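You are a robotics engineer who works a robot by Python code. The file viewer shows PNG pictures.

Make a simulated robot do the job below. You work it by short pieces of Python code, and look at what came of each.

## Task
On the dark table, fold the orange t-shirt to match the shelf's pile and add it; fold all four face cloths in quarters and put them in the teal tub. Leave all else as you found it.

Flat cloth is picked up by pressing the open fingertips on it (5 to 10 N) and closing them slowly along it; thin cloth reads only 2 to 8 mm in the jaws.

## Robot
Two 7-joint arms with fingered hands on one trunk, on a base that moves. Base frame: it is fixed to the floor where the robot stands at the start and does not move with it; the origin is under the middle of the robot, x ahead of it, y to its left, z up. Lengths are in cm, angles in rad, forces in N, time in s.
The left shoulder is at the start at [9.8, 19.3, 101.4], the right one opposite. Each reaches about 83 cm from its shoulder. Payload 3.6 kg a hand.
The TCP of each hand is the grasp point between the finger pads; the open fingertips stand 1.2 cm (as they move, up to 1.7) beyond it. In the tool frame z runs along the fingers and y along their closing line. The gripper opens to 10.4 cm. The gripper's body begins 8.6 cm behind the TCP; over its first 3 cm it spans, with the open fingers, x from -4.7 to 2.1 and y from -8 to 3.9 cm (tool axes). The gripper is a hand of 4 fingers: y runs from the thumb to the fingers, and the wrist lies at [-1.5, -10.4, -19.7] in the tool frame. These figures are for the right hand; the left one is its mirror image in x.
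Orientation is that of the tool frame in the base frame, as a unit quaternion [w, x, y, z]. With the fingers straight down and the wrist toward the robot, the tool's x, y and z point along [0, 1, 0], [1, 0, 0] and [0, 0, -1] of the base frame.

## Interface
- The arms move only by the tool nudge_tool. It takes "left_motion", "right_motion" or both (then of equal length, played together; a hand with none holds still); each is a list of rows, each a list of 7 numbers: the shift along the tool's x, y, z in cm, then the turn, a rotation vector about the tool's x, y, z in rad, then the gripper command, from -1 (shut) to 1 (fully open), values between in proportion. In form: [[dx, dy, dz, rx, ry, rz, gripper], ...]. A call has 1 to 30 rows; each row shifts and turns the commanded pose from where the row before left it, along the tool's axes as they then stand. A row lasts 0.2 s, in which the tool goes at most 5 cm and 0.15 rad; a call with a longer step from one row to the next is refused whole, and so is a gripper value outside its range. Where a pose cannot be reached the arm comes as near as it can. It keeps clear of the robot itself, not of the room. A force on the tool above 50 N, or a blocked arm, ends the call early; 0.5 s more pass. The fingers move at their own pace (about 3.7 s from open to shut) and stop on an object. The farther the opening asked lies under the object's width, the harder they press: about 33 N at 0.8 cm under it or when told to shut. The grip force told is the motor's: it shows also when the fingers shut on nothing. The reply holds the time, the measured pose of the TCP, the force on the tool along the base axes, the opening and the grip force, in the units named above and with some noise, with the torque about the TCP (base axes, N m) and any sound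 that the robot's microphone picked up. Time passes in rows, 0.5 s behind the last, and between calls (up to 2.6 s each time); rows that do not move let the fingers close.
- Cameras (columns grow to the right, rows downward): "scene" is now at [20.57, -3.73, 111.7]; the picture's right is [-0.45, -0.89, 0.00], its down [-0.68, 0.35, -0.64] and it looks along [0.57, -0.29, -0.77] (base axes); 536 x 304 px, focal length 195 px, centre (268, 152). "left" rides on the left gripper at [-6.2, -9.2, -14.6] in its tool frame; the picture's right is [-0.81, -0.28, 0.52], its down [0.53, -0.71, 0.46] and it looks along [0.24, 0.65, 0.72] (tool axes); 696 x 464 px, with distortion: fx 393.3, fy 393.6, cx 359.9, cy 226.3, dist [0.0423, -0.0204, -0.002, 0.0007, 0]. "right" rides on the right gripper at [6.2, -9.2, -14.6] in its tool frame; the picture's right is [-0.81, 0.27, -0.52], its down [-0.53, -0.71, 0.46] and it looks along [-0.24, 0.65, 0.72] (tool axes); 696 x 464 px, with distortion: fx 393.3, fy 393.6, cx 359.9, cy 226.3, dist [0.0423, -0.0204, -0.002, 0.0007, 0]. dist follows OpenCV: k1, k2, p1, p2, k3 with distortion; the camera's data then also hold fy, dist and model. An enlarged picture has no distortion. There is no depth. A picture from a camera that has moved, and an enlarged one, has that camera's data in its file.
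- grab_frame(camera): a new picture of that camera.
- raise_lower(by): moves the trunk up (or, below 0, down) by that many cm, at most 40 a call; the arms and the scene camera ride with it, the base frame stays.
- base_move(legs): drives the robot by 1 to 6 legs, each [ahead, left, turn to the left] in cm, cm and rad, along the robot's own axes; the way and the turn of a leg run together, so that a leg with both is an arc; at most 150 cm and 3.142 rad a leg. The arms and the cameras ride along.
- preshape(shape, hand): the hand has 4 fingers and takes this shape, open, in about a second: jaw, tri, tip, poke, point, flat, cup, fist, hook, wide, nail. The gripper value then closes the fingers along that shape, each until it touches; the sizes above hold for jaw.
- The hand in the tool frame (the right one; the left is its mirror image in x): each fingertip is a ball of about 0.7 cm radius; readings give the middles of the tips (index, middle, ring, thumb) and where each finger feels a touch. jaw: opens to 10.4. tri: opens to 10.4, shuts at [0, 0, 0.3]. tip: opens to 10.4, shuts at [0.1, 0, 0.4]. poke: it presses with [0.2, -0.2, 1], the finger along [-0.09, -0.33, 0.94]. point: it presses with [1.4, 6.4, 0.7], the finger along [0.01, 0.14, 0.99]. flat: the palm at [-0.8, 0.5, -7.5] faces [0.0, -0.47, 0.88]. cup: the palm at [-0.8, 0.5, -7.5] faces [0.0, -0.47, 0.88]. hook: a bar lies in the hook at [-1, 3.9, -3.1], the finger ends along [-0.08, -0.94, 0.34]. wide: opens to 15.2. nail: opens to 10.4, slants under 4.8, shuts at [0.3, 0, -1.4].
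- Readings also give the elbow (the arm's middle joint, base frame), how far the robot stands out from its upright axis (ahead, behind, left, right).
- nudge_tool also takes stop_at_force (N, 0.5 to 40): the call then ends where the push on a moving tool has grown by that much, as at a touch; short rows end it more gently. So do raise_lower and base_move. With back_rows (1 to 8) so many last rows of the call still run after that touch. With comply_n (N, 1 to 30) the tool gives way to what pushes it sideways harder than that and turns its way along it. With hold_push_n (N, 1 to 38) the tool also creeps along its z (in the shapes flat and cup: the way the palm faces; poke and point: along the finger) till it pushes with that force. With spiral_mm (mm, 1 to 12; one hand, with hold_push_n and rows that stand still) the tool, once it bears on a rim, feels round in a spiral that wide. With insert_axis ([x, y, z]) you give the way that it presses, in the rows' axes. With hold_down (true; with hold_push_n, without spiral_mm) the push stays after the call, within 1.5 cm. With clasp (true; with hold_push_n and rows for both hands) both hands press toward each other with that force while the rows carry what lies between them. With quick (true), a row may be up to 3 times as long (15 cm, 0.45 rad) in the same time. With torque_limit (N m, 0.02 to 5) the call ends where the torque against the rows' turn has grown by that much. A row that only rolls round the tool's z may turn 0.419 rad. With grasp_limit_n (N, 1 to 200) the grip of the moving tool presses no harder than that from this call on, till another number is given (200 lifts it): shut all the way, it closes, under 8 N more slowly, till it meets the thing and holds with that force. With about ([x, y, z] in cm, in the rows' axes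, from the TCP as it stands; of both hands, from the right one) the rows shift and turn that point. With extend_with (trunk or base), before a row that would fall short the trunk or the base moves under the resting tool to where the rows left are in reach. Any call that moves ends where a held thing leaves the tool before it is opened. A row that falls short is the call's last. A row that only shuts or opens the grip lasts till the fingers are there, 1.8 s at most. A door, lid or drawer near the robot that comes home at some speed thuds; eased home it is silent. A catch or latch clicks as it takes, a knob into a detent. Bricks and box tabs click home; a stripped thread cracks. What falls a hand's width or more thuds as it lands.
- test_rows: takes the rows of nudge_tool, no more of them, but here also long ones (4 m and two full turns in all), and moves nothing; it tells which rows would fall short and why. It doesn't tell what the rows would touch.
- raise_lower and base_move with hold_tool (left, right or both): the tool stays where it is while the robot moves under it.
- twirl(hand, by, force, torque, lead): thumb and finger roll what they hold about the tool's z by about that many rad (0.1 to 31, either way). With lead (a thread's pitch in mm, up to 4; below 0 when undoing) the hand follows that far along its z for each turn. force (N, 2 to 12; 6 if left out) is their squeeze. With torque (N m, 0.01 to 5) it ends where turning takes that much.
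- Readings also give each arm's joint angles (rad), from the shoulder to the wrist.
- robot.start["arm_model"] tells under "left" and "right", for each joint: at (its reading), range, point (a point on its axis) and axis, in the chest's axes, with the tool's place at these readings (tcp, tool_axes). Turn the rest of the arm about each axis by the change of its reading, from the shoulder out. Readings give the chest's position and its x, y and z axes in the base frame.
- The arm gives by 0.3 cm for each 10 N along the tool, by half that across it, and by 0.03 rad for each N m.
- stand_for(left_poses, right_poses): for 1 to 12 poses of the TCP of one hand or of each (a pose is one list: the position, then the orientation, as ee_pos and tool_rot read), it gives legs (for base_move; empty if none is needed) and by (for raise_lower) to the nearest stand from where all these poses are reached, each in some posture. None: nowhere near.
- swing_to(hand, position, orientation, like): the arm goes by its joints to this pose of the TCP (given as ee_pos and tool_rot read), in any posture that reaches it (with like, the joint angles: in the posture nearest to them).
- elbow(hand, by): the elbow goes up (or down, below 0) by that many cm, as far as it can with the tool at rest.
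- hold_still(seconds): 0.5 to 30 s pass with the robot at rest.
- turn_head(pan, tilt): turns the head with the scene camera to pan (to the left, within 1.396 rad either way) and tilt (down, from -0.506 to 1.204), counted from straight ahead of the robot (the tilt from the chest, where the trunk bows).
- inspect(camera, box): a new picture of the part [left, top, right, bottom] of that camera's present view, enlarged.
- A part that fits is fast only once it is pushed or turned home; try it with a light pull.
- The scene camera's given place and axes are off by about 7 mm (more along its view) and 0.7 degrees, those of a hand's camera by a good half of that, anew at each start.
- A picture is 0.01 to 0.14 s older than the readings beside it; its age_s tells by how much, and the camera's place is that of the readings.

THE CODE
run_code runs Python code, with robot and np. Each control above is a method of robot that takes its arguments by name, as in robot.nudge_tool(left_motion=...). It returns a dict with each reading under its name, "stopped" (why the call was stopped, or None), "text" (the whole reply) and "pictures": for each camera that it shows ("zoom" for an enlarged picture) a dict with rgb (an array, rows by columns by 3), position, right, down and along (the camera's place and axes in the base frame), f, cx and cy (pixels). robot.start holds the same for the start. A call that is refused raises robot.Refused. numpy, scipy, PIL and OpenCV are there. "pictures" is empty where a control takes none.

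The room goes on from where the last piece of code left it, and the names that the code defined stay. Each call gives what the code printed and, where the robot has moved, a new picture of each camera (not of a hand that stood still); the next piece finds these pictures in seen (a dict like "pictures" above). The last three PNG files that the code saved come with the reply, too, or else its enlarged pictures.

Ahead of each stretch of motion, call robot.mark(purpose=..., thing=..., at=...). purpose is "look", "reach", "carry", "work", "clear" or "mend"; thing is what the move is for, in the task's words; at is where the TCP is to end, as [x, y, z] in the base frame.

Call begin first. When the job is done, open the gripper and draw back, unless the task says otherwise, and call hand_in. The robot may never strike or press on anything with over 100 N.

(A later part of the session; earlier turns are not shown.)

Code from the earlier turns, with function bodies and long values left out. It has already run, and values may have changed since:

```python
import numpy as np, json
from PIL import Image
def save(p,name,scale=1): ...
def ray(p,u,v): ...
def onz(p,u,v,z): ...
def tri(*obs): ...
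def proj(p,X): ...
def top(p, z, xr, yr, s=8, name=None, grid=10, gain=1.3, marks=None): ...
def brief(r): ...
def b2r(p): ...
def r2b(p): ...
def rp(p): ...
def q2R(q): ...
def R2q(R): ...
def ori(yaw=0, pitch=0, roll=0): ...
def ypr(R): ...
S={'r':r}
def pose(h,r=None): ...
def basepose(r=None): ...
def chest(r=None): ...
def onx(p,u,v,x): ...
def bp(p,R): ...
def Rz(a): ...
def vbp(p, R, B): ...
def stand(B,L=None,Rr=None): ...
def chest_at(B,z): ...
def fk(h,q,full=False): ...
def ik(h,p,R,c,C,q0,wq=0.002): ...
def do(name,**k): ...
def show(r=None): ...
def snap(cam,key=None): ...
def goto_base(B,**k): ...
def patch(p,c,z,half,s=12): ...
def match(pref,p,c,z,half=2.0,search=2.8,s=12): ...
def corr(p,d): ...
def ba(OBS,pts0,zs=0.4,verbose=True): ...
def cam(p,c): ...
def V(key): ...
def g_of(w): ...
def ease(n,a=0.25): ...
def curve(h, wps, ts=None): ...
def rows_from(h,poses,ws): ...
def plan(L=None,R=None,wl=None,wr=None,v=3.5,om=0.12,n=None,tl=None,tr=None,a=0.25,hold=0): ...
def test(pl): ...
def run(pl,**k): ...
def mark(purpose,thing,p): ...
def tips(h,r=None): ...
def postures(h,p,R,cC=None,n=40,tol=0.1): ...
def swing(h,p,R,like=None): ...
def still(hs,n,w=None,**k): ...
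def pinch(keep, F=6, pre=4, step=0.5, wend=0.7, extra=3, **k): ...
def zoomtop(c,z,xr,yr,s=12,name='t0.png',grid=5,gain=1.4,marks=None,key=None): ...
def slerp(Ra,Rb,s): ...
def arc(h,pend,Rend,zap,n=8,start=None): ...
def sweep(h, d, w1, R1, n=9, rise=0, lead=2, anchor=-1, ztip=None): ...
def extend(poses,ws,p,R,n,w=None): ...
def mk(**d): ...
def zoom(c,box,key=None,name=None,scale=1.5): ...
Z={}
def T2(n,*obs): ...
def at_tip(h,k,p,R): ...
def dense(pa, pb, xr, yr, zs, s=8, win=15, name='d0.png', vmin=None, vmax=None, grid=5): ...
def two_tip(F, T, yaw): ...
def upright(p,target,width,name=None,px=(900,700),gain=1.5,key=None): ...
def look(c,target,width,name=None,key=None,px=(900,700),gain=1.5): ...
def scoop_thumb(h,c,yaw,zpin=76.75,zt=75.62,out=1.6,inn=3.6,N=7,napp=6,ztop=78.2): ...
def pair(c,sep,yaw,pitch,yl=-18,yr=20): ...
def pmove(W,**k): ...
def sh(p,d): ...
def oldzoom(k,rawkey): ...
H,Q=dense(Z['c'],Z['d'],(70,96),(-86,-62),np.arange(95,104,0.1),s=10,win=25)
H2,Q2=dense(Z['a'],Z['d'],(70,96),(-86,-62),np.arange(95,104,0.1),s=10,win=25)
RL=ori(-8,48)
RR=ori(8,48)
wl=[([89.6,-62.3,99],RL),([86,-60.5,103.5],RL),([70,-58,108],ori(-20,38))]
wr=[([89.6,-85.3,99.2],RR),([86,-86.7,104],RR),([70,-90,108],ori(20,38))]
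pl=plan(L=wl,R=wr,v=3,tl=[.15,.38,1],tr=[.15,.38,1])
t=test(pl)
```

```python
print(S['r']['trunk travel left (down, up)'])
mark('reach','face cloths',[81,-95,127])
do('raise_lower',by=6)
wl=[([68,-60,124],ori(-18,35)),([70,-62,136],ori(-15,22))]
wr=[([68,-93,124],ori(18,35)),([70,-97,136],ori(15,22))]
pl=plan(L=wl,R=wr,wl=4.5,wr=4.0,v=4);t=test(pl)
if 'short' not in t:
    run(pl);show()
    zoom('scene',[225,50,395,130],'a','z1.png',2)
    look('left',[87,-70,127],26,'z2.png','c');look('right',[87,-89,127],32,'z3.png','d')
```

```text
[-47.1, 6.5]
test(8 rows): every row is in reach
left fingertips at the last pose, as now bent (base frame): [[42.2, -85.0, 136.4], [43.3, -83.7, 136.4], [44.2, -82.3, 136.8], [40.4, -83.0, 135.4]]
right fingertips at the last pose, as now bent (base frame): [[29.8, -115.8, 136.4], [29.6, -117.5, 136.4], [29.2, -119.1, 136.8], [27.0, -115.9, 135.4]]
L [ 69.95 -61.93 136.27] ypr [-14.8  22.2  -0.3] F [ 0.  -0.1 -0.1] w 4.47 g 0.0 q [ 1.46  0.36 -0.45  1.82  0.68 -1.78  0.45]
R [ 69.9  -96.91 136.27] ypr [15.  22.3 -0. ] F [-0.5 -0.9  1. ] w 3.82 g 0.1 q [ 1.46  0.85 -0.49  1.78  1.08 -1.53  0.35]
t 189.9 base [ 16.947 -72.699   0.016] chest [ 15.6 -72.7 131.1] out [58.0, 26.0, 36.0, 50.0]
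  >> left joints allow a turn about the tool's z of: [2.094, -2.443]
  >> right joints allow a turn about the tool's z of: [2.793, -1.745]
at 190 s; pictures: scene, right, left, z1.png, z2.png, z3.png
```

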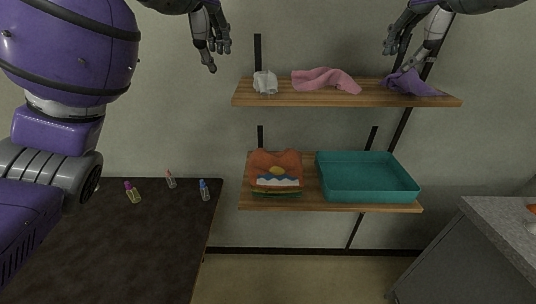

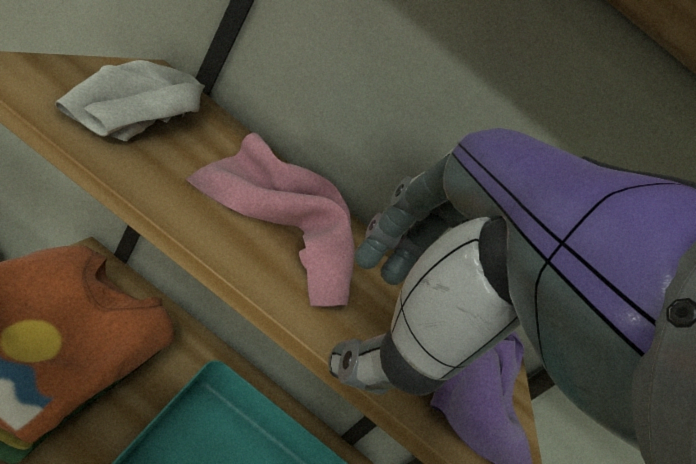

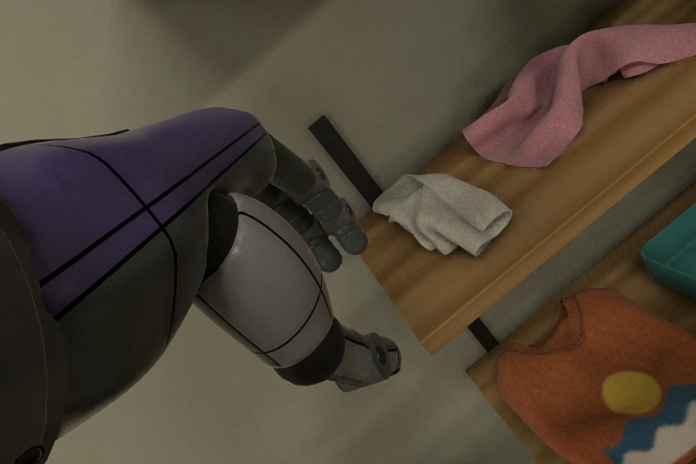

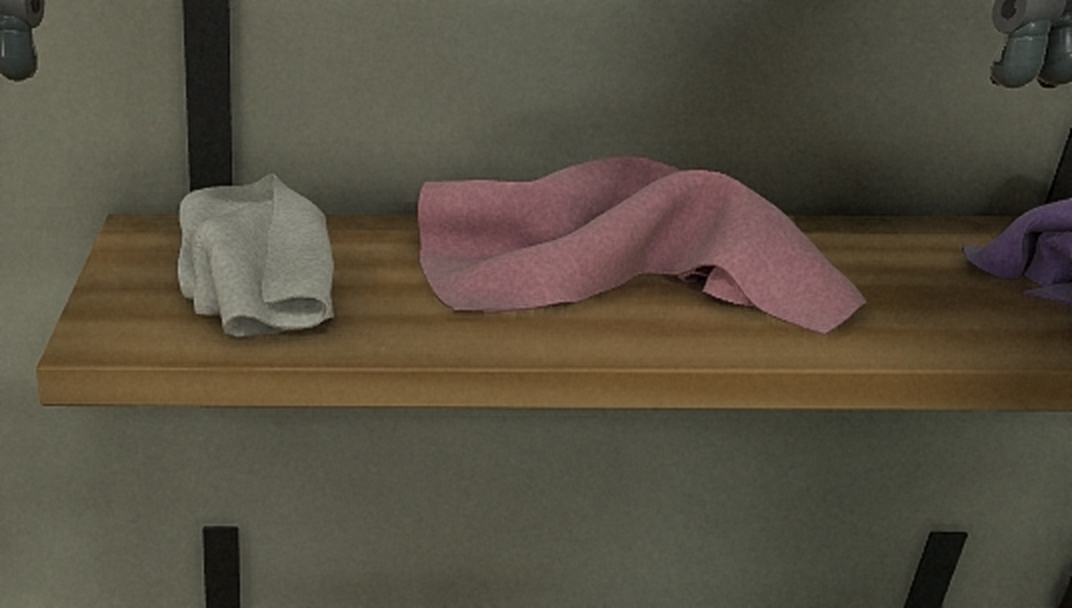

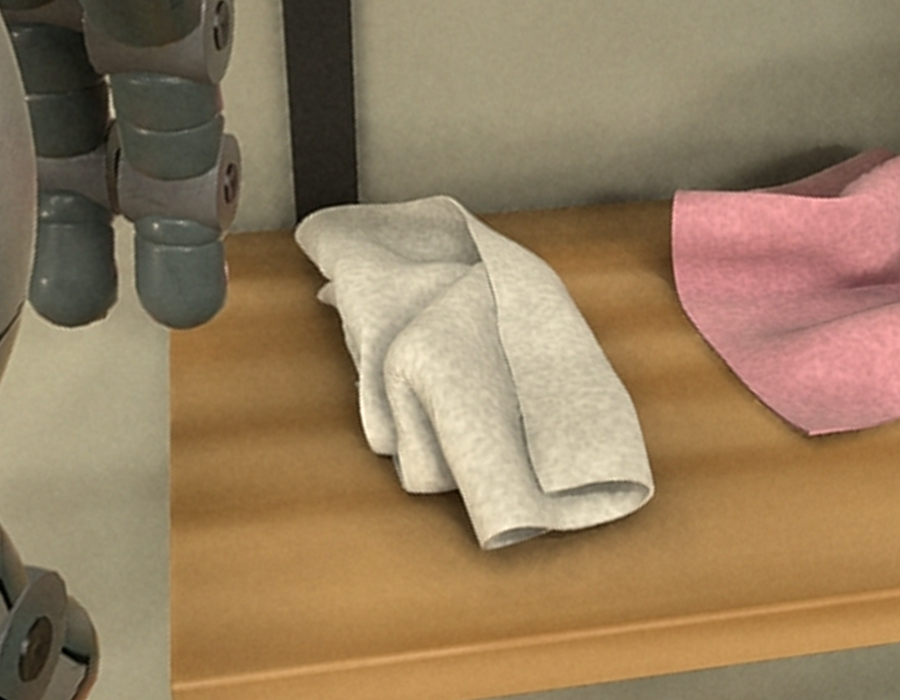

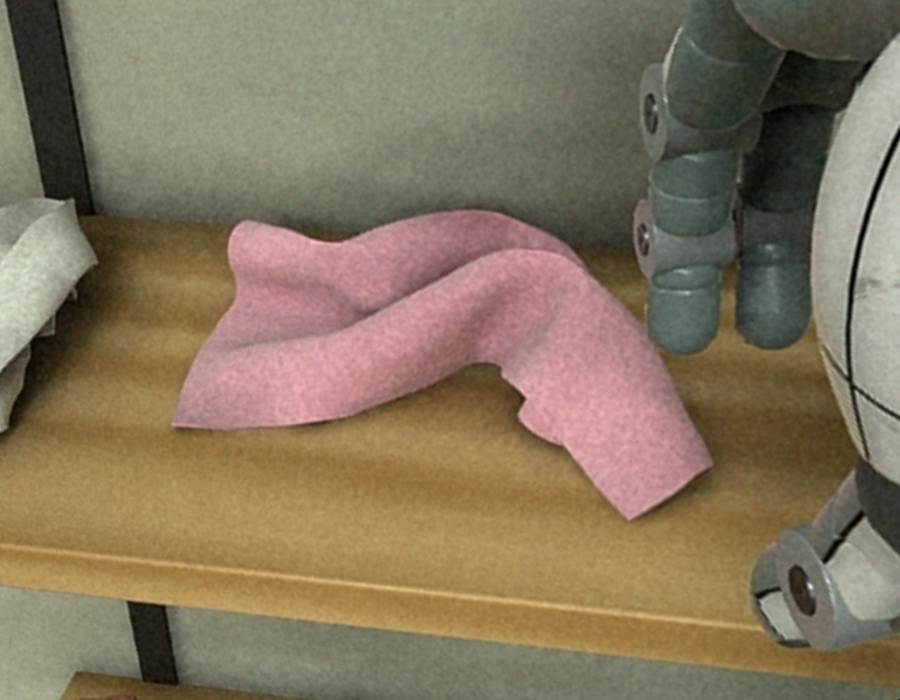

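```python
T2('pink L corner',('a',453,309,2),('c',810,433,1),('d',173,427,1))
T2('pink R corner',('a',826,333,2),('d',630,518,1))
T2('pink R fold',('a',866,301,2),('d',712,465,1))
T2('pink back L',('a',423,183,2),('c',675,191,1),('d',238,224,1))
T2('grey corner',('a',265,303,2),('c',548,493,1))
T2('under',('a',703,291,2),('d',518,414,1))
zoom('right',[270,210,380,320],'e','z1.png',1.5)
zoom('scene',[310,68,375,102],'b','z2.png',2)
a=top(Z['d'],125.1,(75,98),(-102,-74),26,'t0.png',grid=2,gain=1.0)
```

```text
pink L corner [ 83.52 -79.82 125.14] [0.05, 0.11, 0.08]
pink R corner [ 80.83 -95.66 125.12] [0.09, 0.09]
pink R fold [ 83.27 -98.15 125.69] [0.04, 0.04]
pink back L [ 93.9  -79.01 128.2 ] [0.14, 0.15, 0.08]
grey corner [ 80.79 -71.41 126.22] [0.01, 0.01]
under [ 85.75 -91.64 125.32] [0.05, 0.05]
at 190 s; pictures: z1.png, z2.png, t0.png
```

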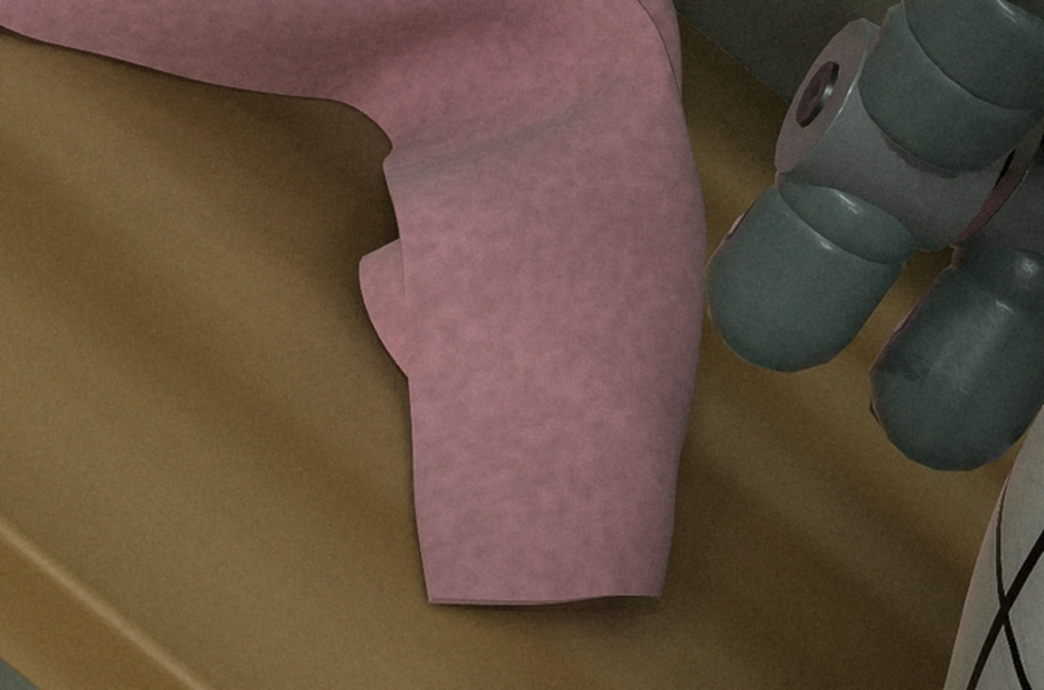

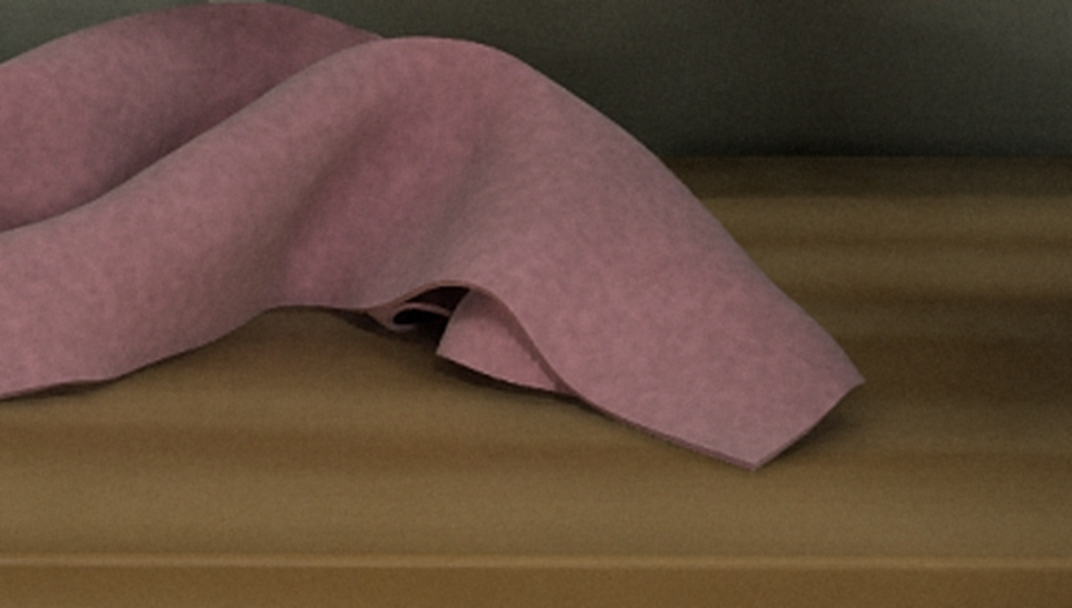

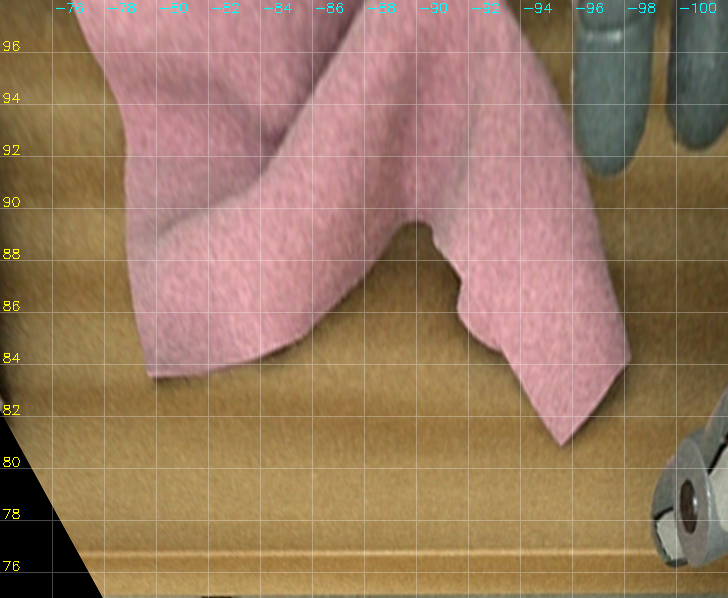

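```python
def dirv(y): return np.array([np.cos(np.radians(y)),np.sin(np.radians(y)),0])
def corner_pose(c,yaw,w,z,inset=0.15,pitch=2):
    # thumb tip on the corner c, fingers along yaw
    return np.array([c[0],c[1],z])+dirv(yaw)*(w/2+0.77+inset),ori(yaw,pitch)
GL=corner_pose([83.5,-79.8],-38,2.9,126.6);GR=corner_pose([80.8,-95.65],4,2.9,126.6)
for B in ([27,-88,0],[31,-88,0]):
    c,C=chest_at(B,131)
    for h,G in (('left',GL),('right',GR)):
        q,ep,er,pts=ik(h,*G,c,C,S['r'][h+'_joint angles']);print(B,h,q.round(2),round(ep,1),round(er),pts[3].round(0))
mark('reach','face cloths',GR[0])
r=goto_base([26,-88,0]);show()
pl=plan(L=[(GL[0]+[0,0,3],GL[1])],R=[(GR[0]+[0,0,3],GR[1])],wl=2.9,wr=2.9,v=3);t=test(pl)
```

```text
[27, -88, 0] left [ 1.55  0.24 -0.49  1.35  0.89 -1.74 -0.01] 0.0 0 [ 60. -63. 125.]
[27, -88, 0] right [ 1.68  0.4  -0.88  1.59  0.86 -1.78  0.78] 0.0 0 [  59. -117.  129.]
[31, -88, 0] left [ 1.49  0.28 -0.48  1.56  0.93 -1.83  0.1 ] 0.0 0 [ 63. -61. 124.]
[31, -88, 0] right [ 1.64  0.43 -0.84  1.77  0.88 -1.89  0.87] 0.0 0 [  63. -118.  128.]
L [ 79.16 -78.24 136.24] ypr [-15.8  22.1  -0.2] F [0.4 0.2 0. ] w 4.47 g 0.1 q [ 1.46  0.36 -0.45  1.82  0.68 -1.78  0.45]
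R [  78.55 -113.22  136.24] ypr [14.  22.3  0. ] F [-0.2 -1.2  0.8] w 3.82 g 0.1 q [ 1.46  0.85 -0.49  1.78  1.08 -1.52  0.35]
t 192.3 base [ 25.762 -87.963  -0.004] chest [ 24.6 -88.  131.1] out [58.0, 26.0, 36.0, 50.0]
test(9 rows): every row is in reach
left fingertips at the last pose, as now bent (base frame): [[49.4, -110.3, 129.3], [50.9, -109.3, 129.3], [52.4, -108.6, 129.7], [46.9, -104.7, 129.2]]
right fingertips at the last pose, as now bent (base frame): [[43.8, -120.0, 129.3], [43.3, -121.6, 129.3], [42.9, -123.2, 129.7], [38.4, -118.8, 129.2]]
at 192 s; pictures: scene, right, left
```

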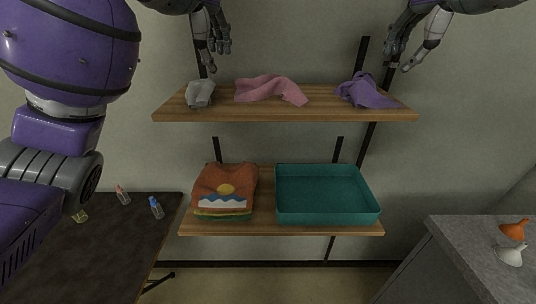

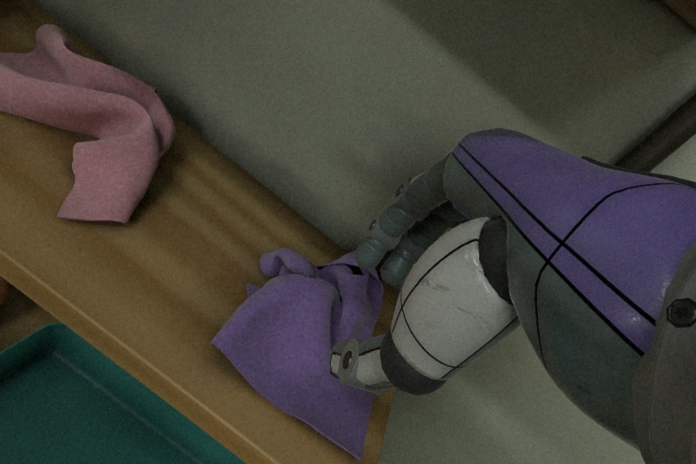

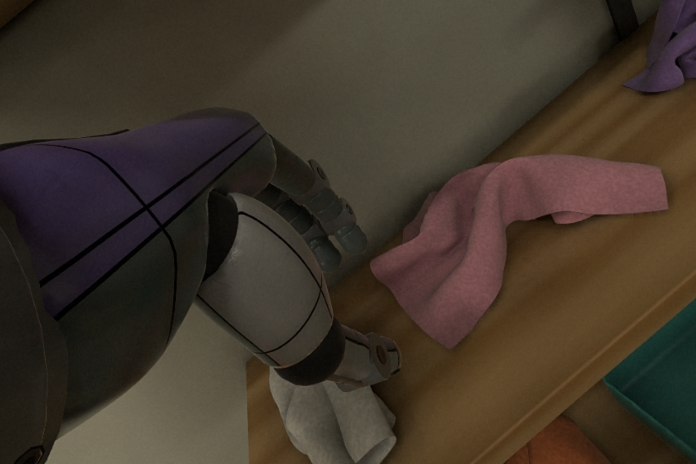

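```python
look('right',[85,-113,127],26,'z3.png','pu1');zoom('scene',[330,62,410,115],'pu2');Z['pu3']=cam(snap('left'),'left')
pl=plan(L=[(GL[0]+[-2,1,7],ori(-30,8)),(GL[0]+[0,0,2.6],GL[1])],R=[(GR[0]+[-1,-4,8],ori(7,8)),(GR[0]+[0,0,2.6],GR[1])],wl=2.9,wr=2.9,v=3,tl=[.62,1],tr=[.62,1]);t=test(pl)
if 'short' not in t:
    run(pl);show();print(tips('left'),tips('right'))
    a=top(cam(snap('left'),'left'),125.1,(77,93),(-88,-72),30,grid=2,marks=list(tips('left')),gain=1.6)
    b=top(cam(snap('right'),'right'),125.1,(75,91),(-103,-87),30,grid=2,marks=list(tips('right')),gain=1.6)
    Image.fromarray(np.hstack([a,b])).save('t0.png')
```

```text
test(11 rows): every row is in reach
left fingertips at the last pose, as now bent (base frame): [[49.4, -110.3, 128.9], [50.9, -109.4, 128.9], [52.4, -108.6, 129.3], [46.9, -104.7, 128.8]]
right fingertips at the last pose, as now bent (base frame): [[43.8, -120.0, 128.9], [43.3, -121.6, 128.9], [42.8, -123.3, 129.3], [38.4, -118.9, 128.8]]
L [ 85.3  -81.23 129.26] ypr [-38.1   2.   -0.1] F [ 0.1  0.3 -0.1] w 2.96 g 0.0 q [ 1.61  0.22 -0.56  1.11  0.95 -1.66 -0.08]
R [ 83.14 -95.46 129.22] ypr [4.  2.4 0.1] F [-0.2 -0.1  0.3] w 2.78 g 0.2 q [ 1.65  0.31 -0.83  1.4   0.81 -1.76  0.67]
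t 195.1 base [ 25.766 -87.972  -0.004] chest [ 24.6 -88.  131.1] out [66.0, 26.0, 32.0, 35.0]
  >> left joints allow a turn about the tool's z of: [0.698, -1.571]
  >> right joints allow a turn about the tool's z of: [1.396, -1.396]
[[ 86.593 -83.023 128.945]
 [ 87.742 -81.751 128.947]
 [ 88.807 -80.387 129.335]
 [ 83.515 -79.848 128.891]] [[ 85.231 -94.683 128.939]
 [ 85.303 -96.413 128.953]
 [ 85.512 -98.143 129.273]
 [ 80.891 -95.642 128.787]]
at 195 s; pictures: scene, right, left, z3.png, t0.png
```

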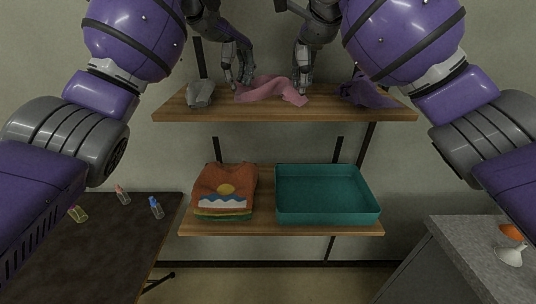

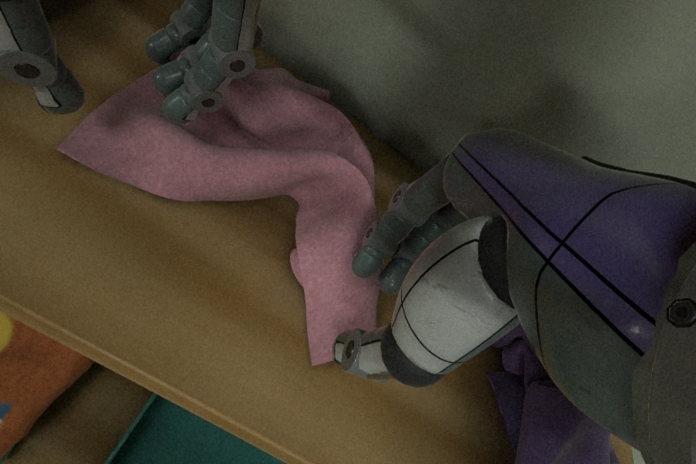

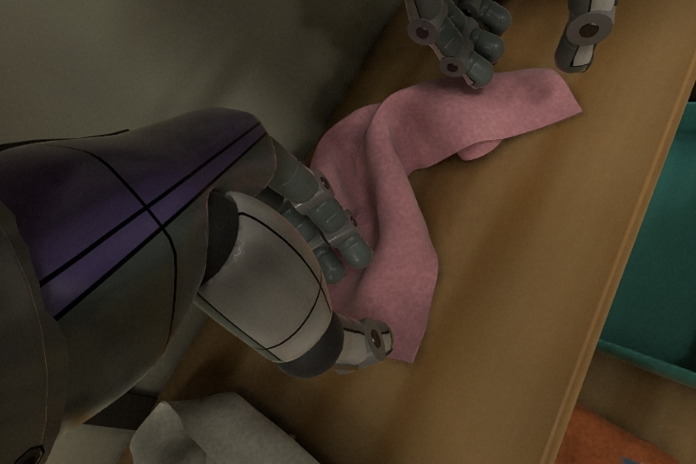

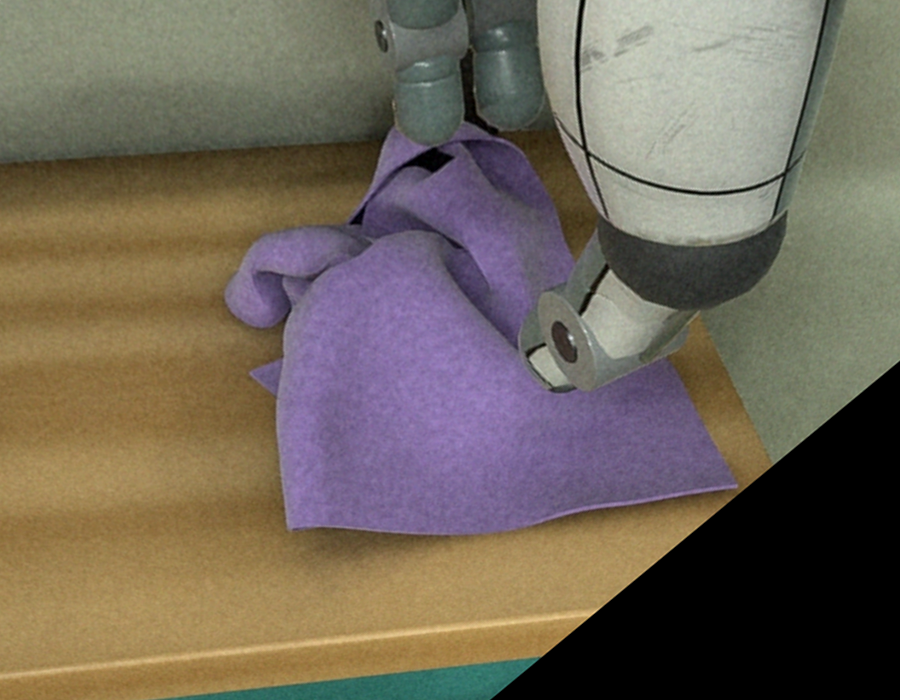

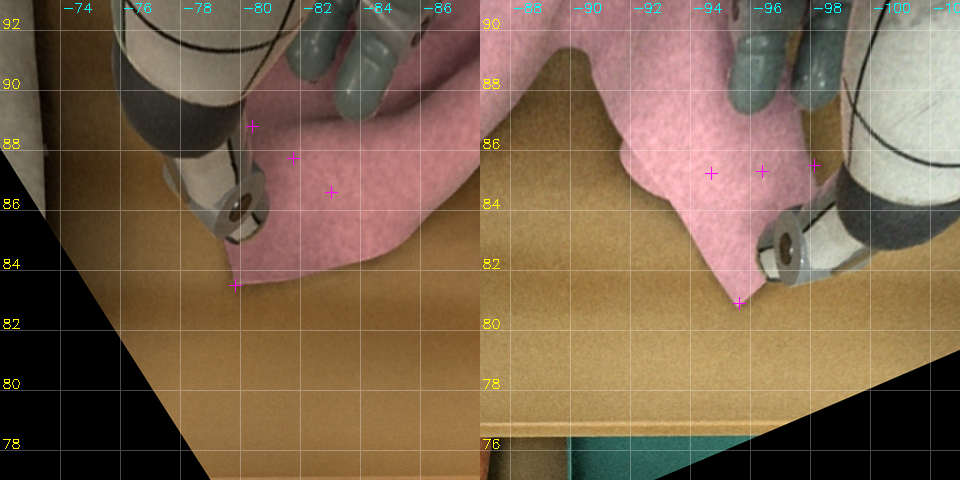

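```python
run(plan(L=[(GL[0]-0.7*dirv(-38)+[0,0,-0.1],GL[1])],R=[(GR[0]-0.8*dirv(4)+[0,0,-0.1],GR[1])],v=1.2))
r=pinch({'left':1,'right':1},F=6,pre=4,step=0.45,grasp_limit_n=14);show();print(r['left_fingertips'],r['right_fingertips'])
zoom('left',[280,190,520,400],'c','z1.png',1.1);zoom('right',[240,190,470,400],'d','z2.png',1.1)
zoom('scene',[200,60,330,120],'a','z3.png',2);
```

```text
L [ 85.62 -81.59 126.11] ypr [-38.1   2.3  -0.3] F [0.5 1.1 7.2] w 0.7 g 13.7 q [ 1.53  0.23 -0.57  1.16  0.93 -1.62 -0.08]
R [ 83.41 -95.46 126.09] ypr [ 4.1  2.1 -0.2] F [ 0.  -1.2  7.3] w 0.68 g 13.8 q [ 1.58  0.33 -0.85  1.43  0.78 -1.72  0.68]
t 199.1 base [ 25.77  -87.981  -0.004] chest [ 24.5 -88.  131.1] out [65.0, 26.0, 32.0, 35.0]
  >> left_mean force: [0.05, 1.04, 6.88]
  >> right_mean force: [-0.58, -0.45, 6.86]
  >> left joints allow a turn about the tool's z of: [0.698, -1.396]
  >> right joints allow a turn about the tool's z of: [1.571, -1.396]
[[-0.65, 0.7, 0.29], [1.15, 0.74, 0.23], [2.74, 0.56, 0.04], [0.05, -0.44, 0.05]] [[0.59, 0.7, 0.19], [-1.11, 0.68, 0.24], [-2.77, 0.6, -0.12], [-0.09, -0.12, -0.12]]
at 199 s; pictures: scene, right, left, z1.png, z2.png, z3.png
```

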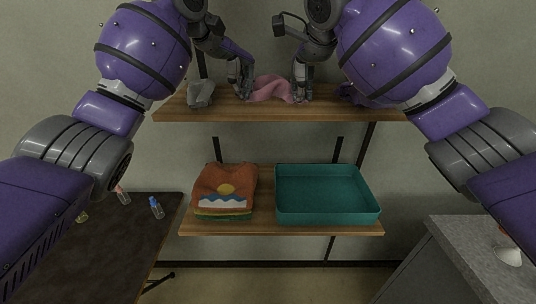

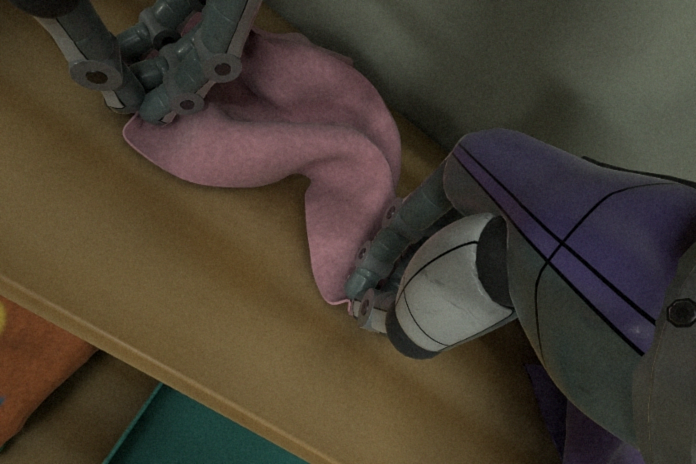

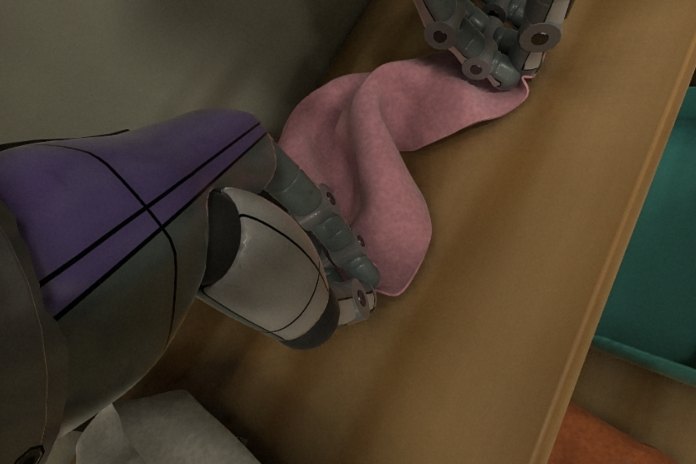

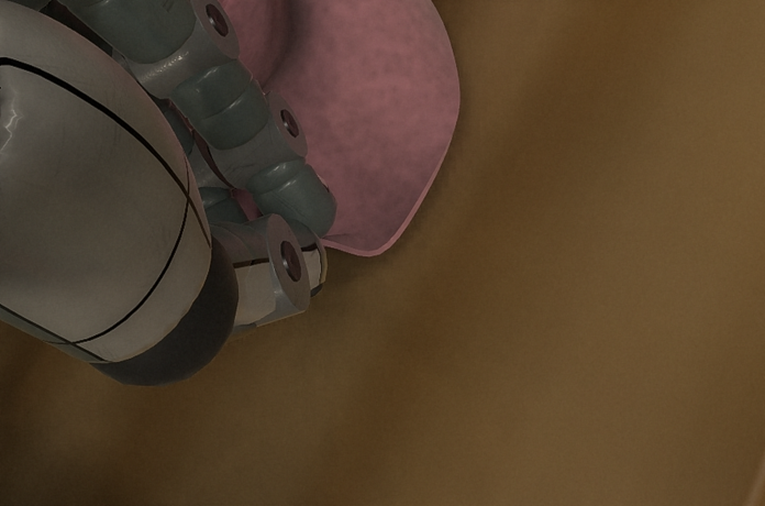

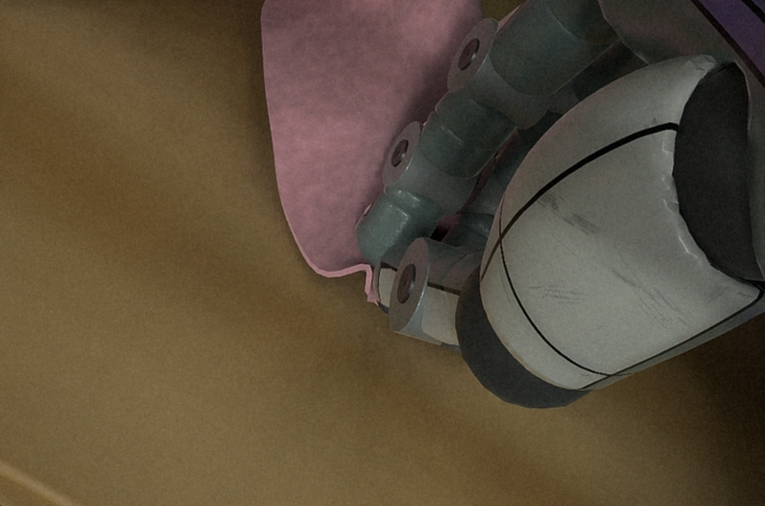

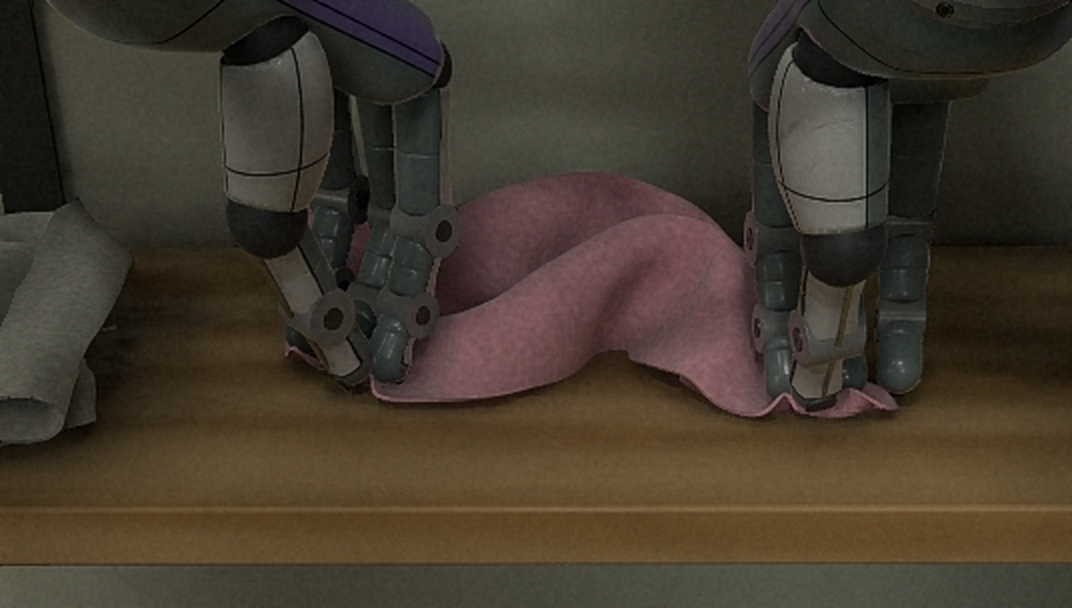

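```python
wl=[([84,-80.5,130.5],ori(-38,8)),([76,-78.8,133],ori(-38,15)),([68,-78.2,132],ori(-38,22))]
wr=[([82.5,-96,130.5],ori(12,8)),([76,-97.3,133],ori(28,15)),([68,-97.8,132],ori(38,22))]
pl=plan(L=wl,R=wr,v=2.0,tl=[.25,.62,1],tr=[.25,.62,1]);t=test(pl)
if 'short' not in t:
    mark('carry','face cloths',[68,-97.8,132])
    run(pl);show()
    zoom('scene',[190,0,350,170],'a','z3.png',2)
```

```text
test(17 rows): every row is in reach
left fingertips at the last pose, as now bent (base frame): [[33.4, -98.9, 131.6], [34.9, -98.1, 131.7], [36.3, -97.1, 131.8], [33.5, -97.9, 131.6]]
right fingertips at the last pose, as now bent (base frame): [[26.7, -115.4, 131.7], [27.1, -117.1, 131.8], [27.4, -118.8, 131.9], [26.2, -116.3, 131.7]]
STOPPED: stopped in row 5 (left hand): the held thing left the tool; the commanded pose is now the measured one
L [ 84.67 -80.74 129.37] ypr [-38.1   6.3   0.4] F [0.  0.2 0. ] w 0.0 g 5.4 q [ 1.54  0.27 -0.52  1.26  0.95 -1.64 -0.05]
R [ 82.91 -95.88 129.34] ypr [9.6 5.9 0.1] F [-0.3 -0.1  0.1] w 0.0 g 11.6 q [ 1.6   0.36 -0.8   1.49  0.83 -1.7   0.6 ]
t 200.9 base [ 25.766 -87.972  -0.004] chest [ 24.7 -88.  131.1] out [64.0, 26.0, 33.0, 36.0]
  >> left joints allow a turn about the tool's z of: [0.873, -2.094]
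  >> right joints allow a turn about the tool's z of: [1.745, -1.396]
  >> stopped in row 5 (left hand): the held thing left the tool; the commanded pose is now the measured one
at 201 s; pictures: scene, right, left, z3.png
```

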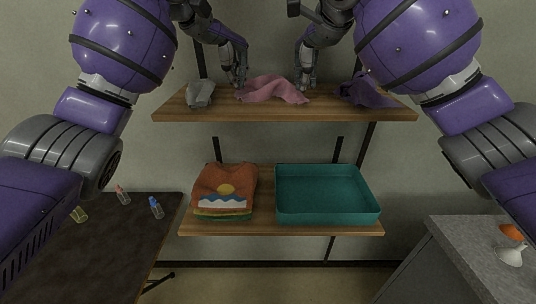

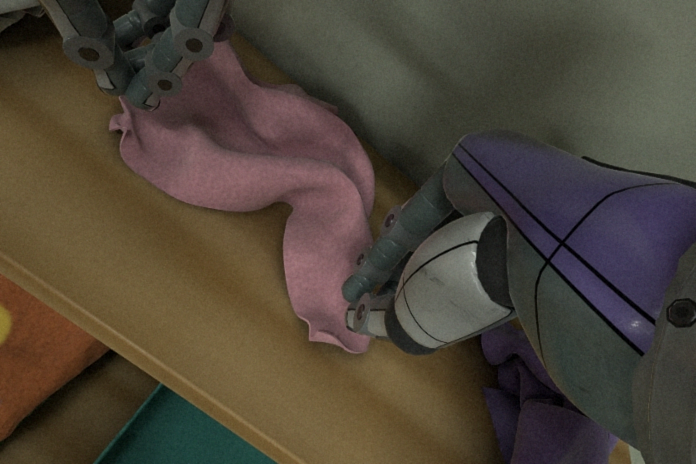

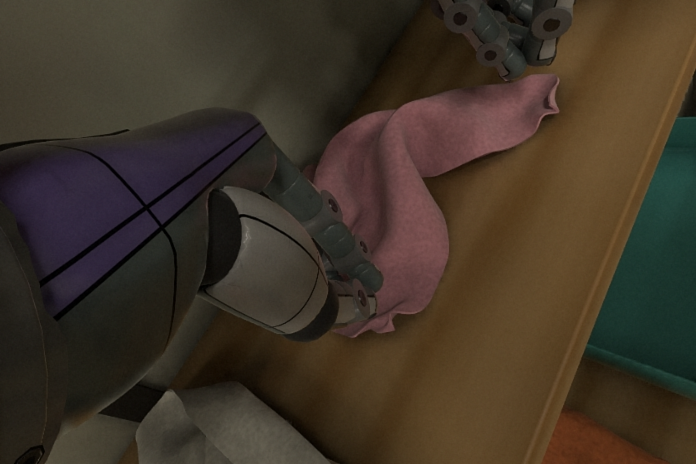

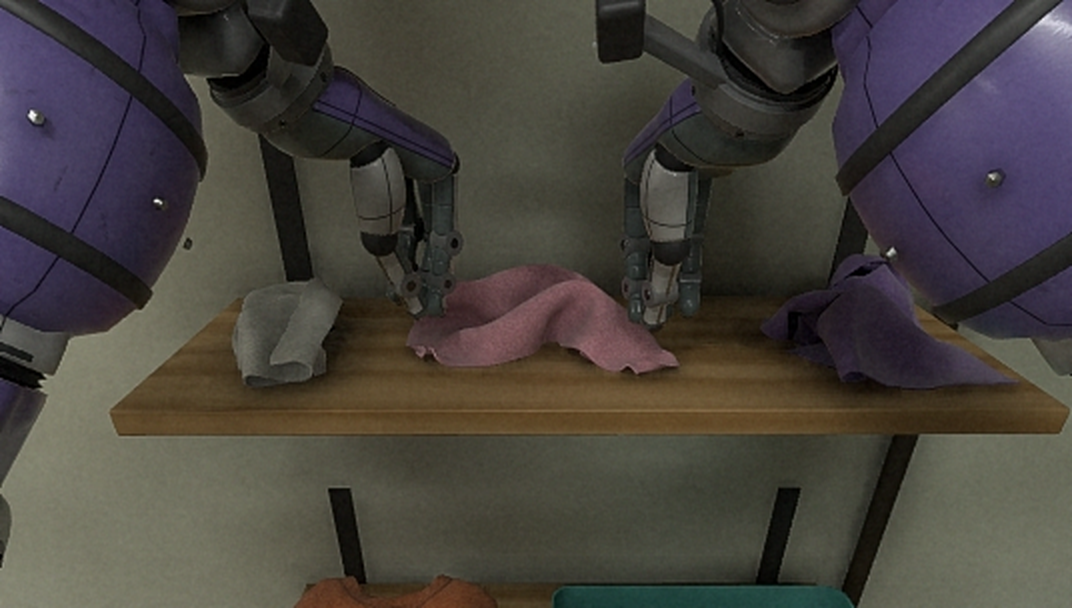

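```python
zoom('right',[70,80,190,170],'c','z1.png',1.2);zoom('left',[490,50,600,140],'d','z2.png',1.2)
zoom('scene',[228,75,316,115],'a','z3.png',2);print(S['r']['left_fingertips'],S['r']['right_fingertips'])
```

```text
[[-0.59, 0.55, 0.42], [1.08, 0.54, 0.31], [2.77, 0.31, 0.11], [0.12, -0.3, 0.09]] [[0.62, 0.57, 0.43], [-1.07, 0.63, 0.28], [-2.79, 0.39, 0.04], [0.03, -0.49, 0.16]]
at 201 s; pictures: z1.png, z2.png, z3.png
```

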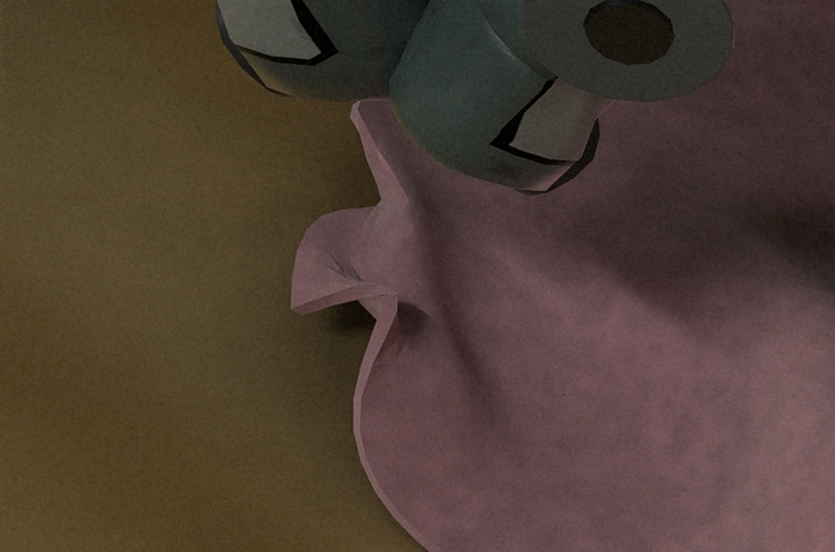

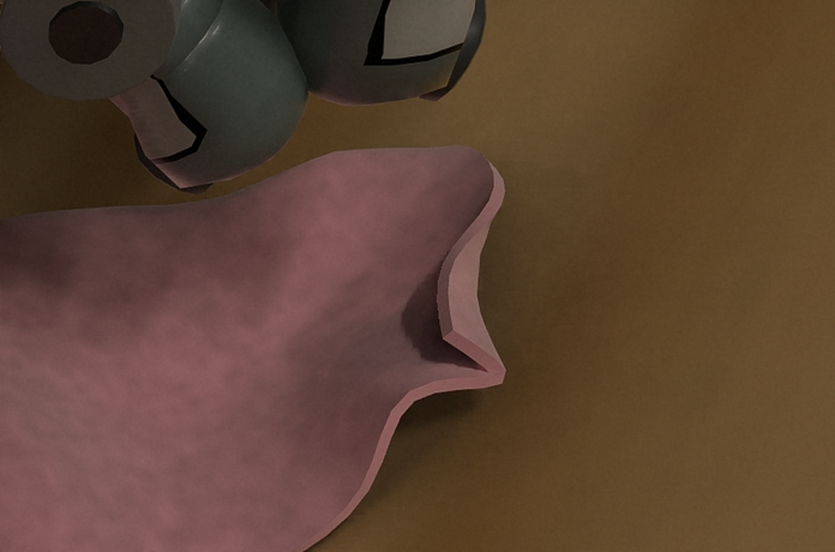

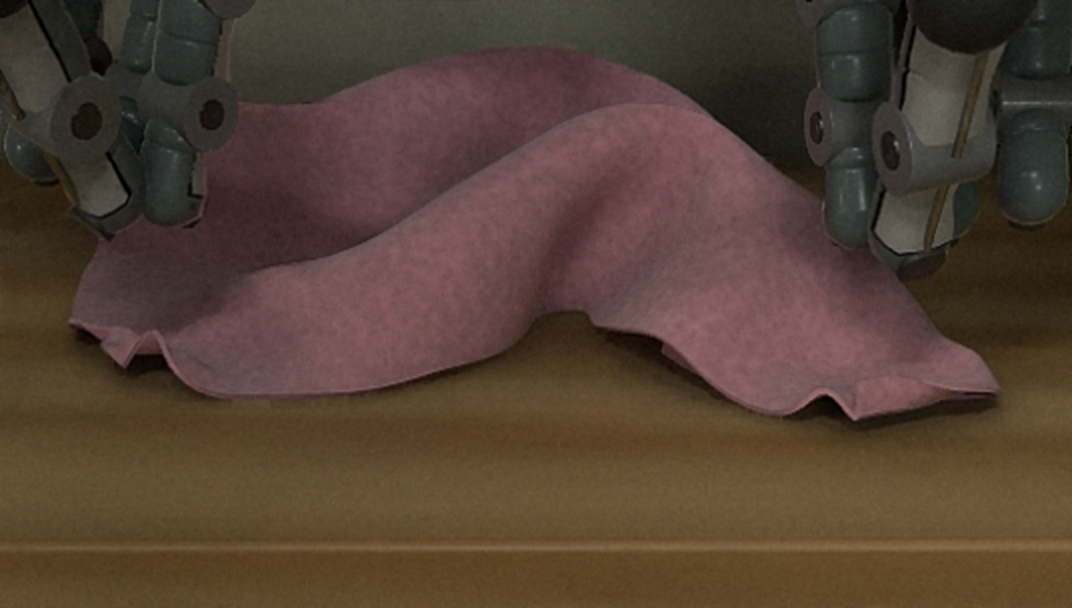

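```python
Z['l']=cam(snap('left'),'left');Z['r']=cam(snap('right'),'right')
T2('L tip',('c',291,309,1.2),('a',124,365,2));T2('R tip',('d',441,333,1.2),('a',860,380,2));T2('R crease',('d',503,380,1.2),('a',857,420,2))
a=top(Z['r'],125.2,(75,93),(-101,-75),34,'t0.png',grid=2,marks=list(tips('left'))+list(tips('right')),gain=1.6)
```

```text
L tip [ 84.46 -80.57 125.4 ] [0.06, 0.06]
R tip [ 82.45 -95.54 125.8 ] [0.04, 0.04]
R crease [ 82.02 -95.51 125.17] [0.01, 0.01]
at 201 s; pictures: t0.png
```

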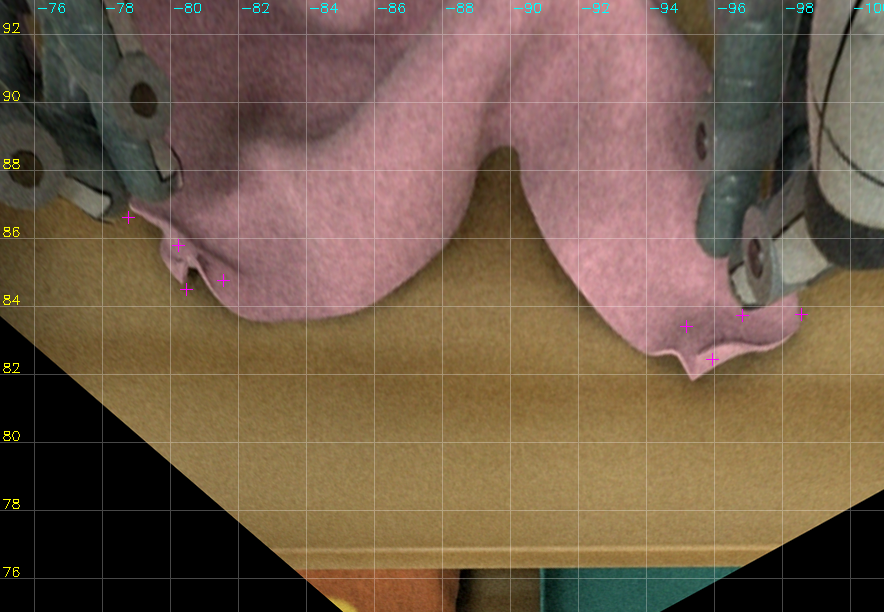

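```python
def fing(h,A,R,w):
    # TCP that puts the middle between index and middle finger tips at A
    sx=0.27 if h=='left' else -0.27
    return np.asarray(A,float)-R@[sx,w/2+0.75 if w>1.0 else 1.0,0.37]
AL=np.array([87.5,-82.7,126.15]);AR=np.array([85.6,-95.8,126.15]);w=3.6
RL=ori(-38,-6);RR=ori(4,-6)
pl=plan(L=[(fing('left',AL+[0,0,2.5],RL,w),RL)],R=[(fing('right',AR+[0,0,2.5],RR,w),RR)],wl=w,wr=w,n=7);t=test(pl)
RL2=ori(-17,-4);RR2=ori(15,-4)
t+=test(plan(L=[(fing('left',AL,RL,w),RL),(fing('left',[77.7,-80.5,126],RL2,w),RL2)],R=[(fing('right',AR,RR,w),RR),(fing('right',[77.7,-96.5,126],RR2,w),RR2)],wl=w,wr=w))
if 'short' not in t:
    mark('mend','face cloths',fing('right',[77.7,-96.5,126],RR2,w))
    run(pl)
    run(plan(L=[(fing('left',AL,RL,w),RL)],R=[(fing('right',AR,RR,w),RR)],n=3))
    still(['left','right'],3,hold_push_n=4);show();print(tips('left'),tips('right'))
    zl=tips('left')[:2,2].mean();zr=tips('right')[:2,2].mean()
    run(plan(L=[(fing('left',[77.7,-80.5,zl],RL2,w),RL2)],R=[(fing('right',[77.7,-96.5,zr],RR2,w),RR2)],v=1.0),hold_push_n=4);show();print(tips('left'),tips('right'))
    a=top(cam(snap('right'),'right'),125.1,(70,90),(-102,-74),30,'t0.png',grid=2,marks=list(tips('left'))+list(tips('right')),gain=1.6)
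    zoom('scene',[200,60,330,135],'a','z3.png',2)
```

```text
test(7 rows): every row is in reach
left fingertips at the last pose, as now bent (base frame): [[48.1, -108.2, 128.8], [49.6, -107.4, 128.9], [51.0, -106.4, 129.3], [48.4, -107.2, 129.2]]
right fingertips at the last pose, as now bent (base frame): [[41.5, -119.5, 128.9], [41.1, -121.1, 128.9], [40.4, -122.7, 129.3], [40.4, -119.8, 129.2]]
test(8 rows): every row is in reach
left fingertips at the last pose, as now bent (base frame): [[39.5, -103.2, 126.1], [40.6, -101.9, 126.2], [41.5, -100.5, 126.5], [39.4, -102.2, 126.5]]
right fingertips at the last pose, as now bent (base frame): [[33.7, -117.5, 126.1], [33.6, -119.2, 126.2], [33.2, -120.9, 126.5], [32.7, -118.0, 126.4]]
L [ 85.34 -81.37 126.49] ypr [-37.7  -6.    0.2] F [1.4 0.3 4.5] w 3.67 g 0.0 q [ 1.65  0.18 -0.65  0.96  0.96 -1.69 -0.11]
R [ 83.08 -95.72 126.51] ypr [ 4.1 -6.  -0.2] F [0.3 0.6 4.2] w 3.77 g 0.0 q [ 1.64  0.27 -0.83  1.26  0.85 -1.8   0.6 ]
t 204.5 base [ 25.766 -87.972  -0.004] chest [ 24.6 -88.  131.1] out [67.0, 26.0, 30.0, 33.0]
  >> left_mean force: [0.48, -0.13, 1.22]
  >> right_mean force: [0.18, 0.52, 1.06]
  >> left joints allow a turn about the tool's z of: [0.524, -1.047]
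  >> right joints allow a turn about the tool's z of: [1.222, -1.222]
[[ 86.924 -83.37  125.845]
 [ 87.924 -81.982 125.968]
 [ 89.083 -80.679 126.162]
 [ 83.329 -79.784 126.518]] [[ 85.486 -94.952 125.84 ]
 [ 85.602 -96.627 125.987]
 [ 85.837 -98.294 126.222]
 [ 80.367 -95.94  126.523]]
L [ 75.22 -79.96 126.42] ypr [-17.1  -4.2  -0.3] F [1.  0.2 2.9] w 3.69 g 0.1 q [ 1.44  0.34 -0.6   1.7   0.88 -1.99  0.54]
R [ 75.18 -96.83 126.43] ypr [14.7 -3.9 -0.1] F [0.3 0.6 3.2] w 3.85 g 0.1 q [ 1.51  0.43 -0.73  1.71  0.98 -1.91  0.64]
t 207.6 base [ 25.766 -87.972  -0.004] chest [ 24.6 -88.  131.1] out [56.0, 26.0, 35.0, 38.0]
  >> left joints allow a turn about the tool's z of: [1.745, -2.094]
  >> right joints allow a turn about the tool's z of: [2.094, -1.745]
[[ 77.419 -81.282 125.859]
 [ 77.862 -79.629 125.965]
 [ 78.482 -77.998 126.149]
 [ 72.774 -79.185 126.367]] [[ 77.42  -95.622 125.85 ]
 [ 77.812 -97.287 125.795]
 [ 78.367 -98.847 126.229]
 [ 72.55  -97.544 126.345]]
at 208 s; pictures: scene, right, left, t0.png, z3.png
```

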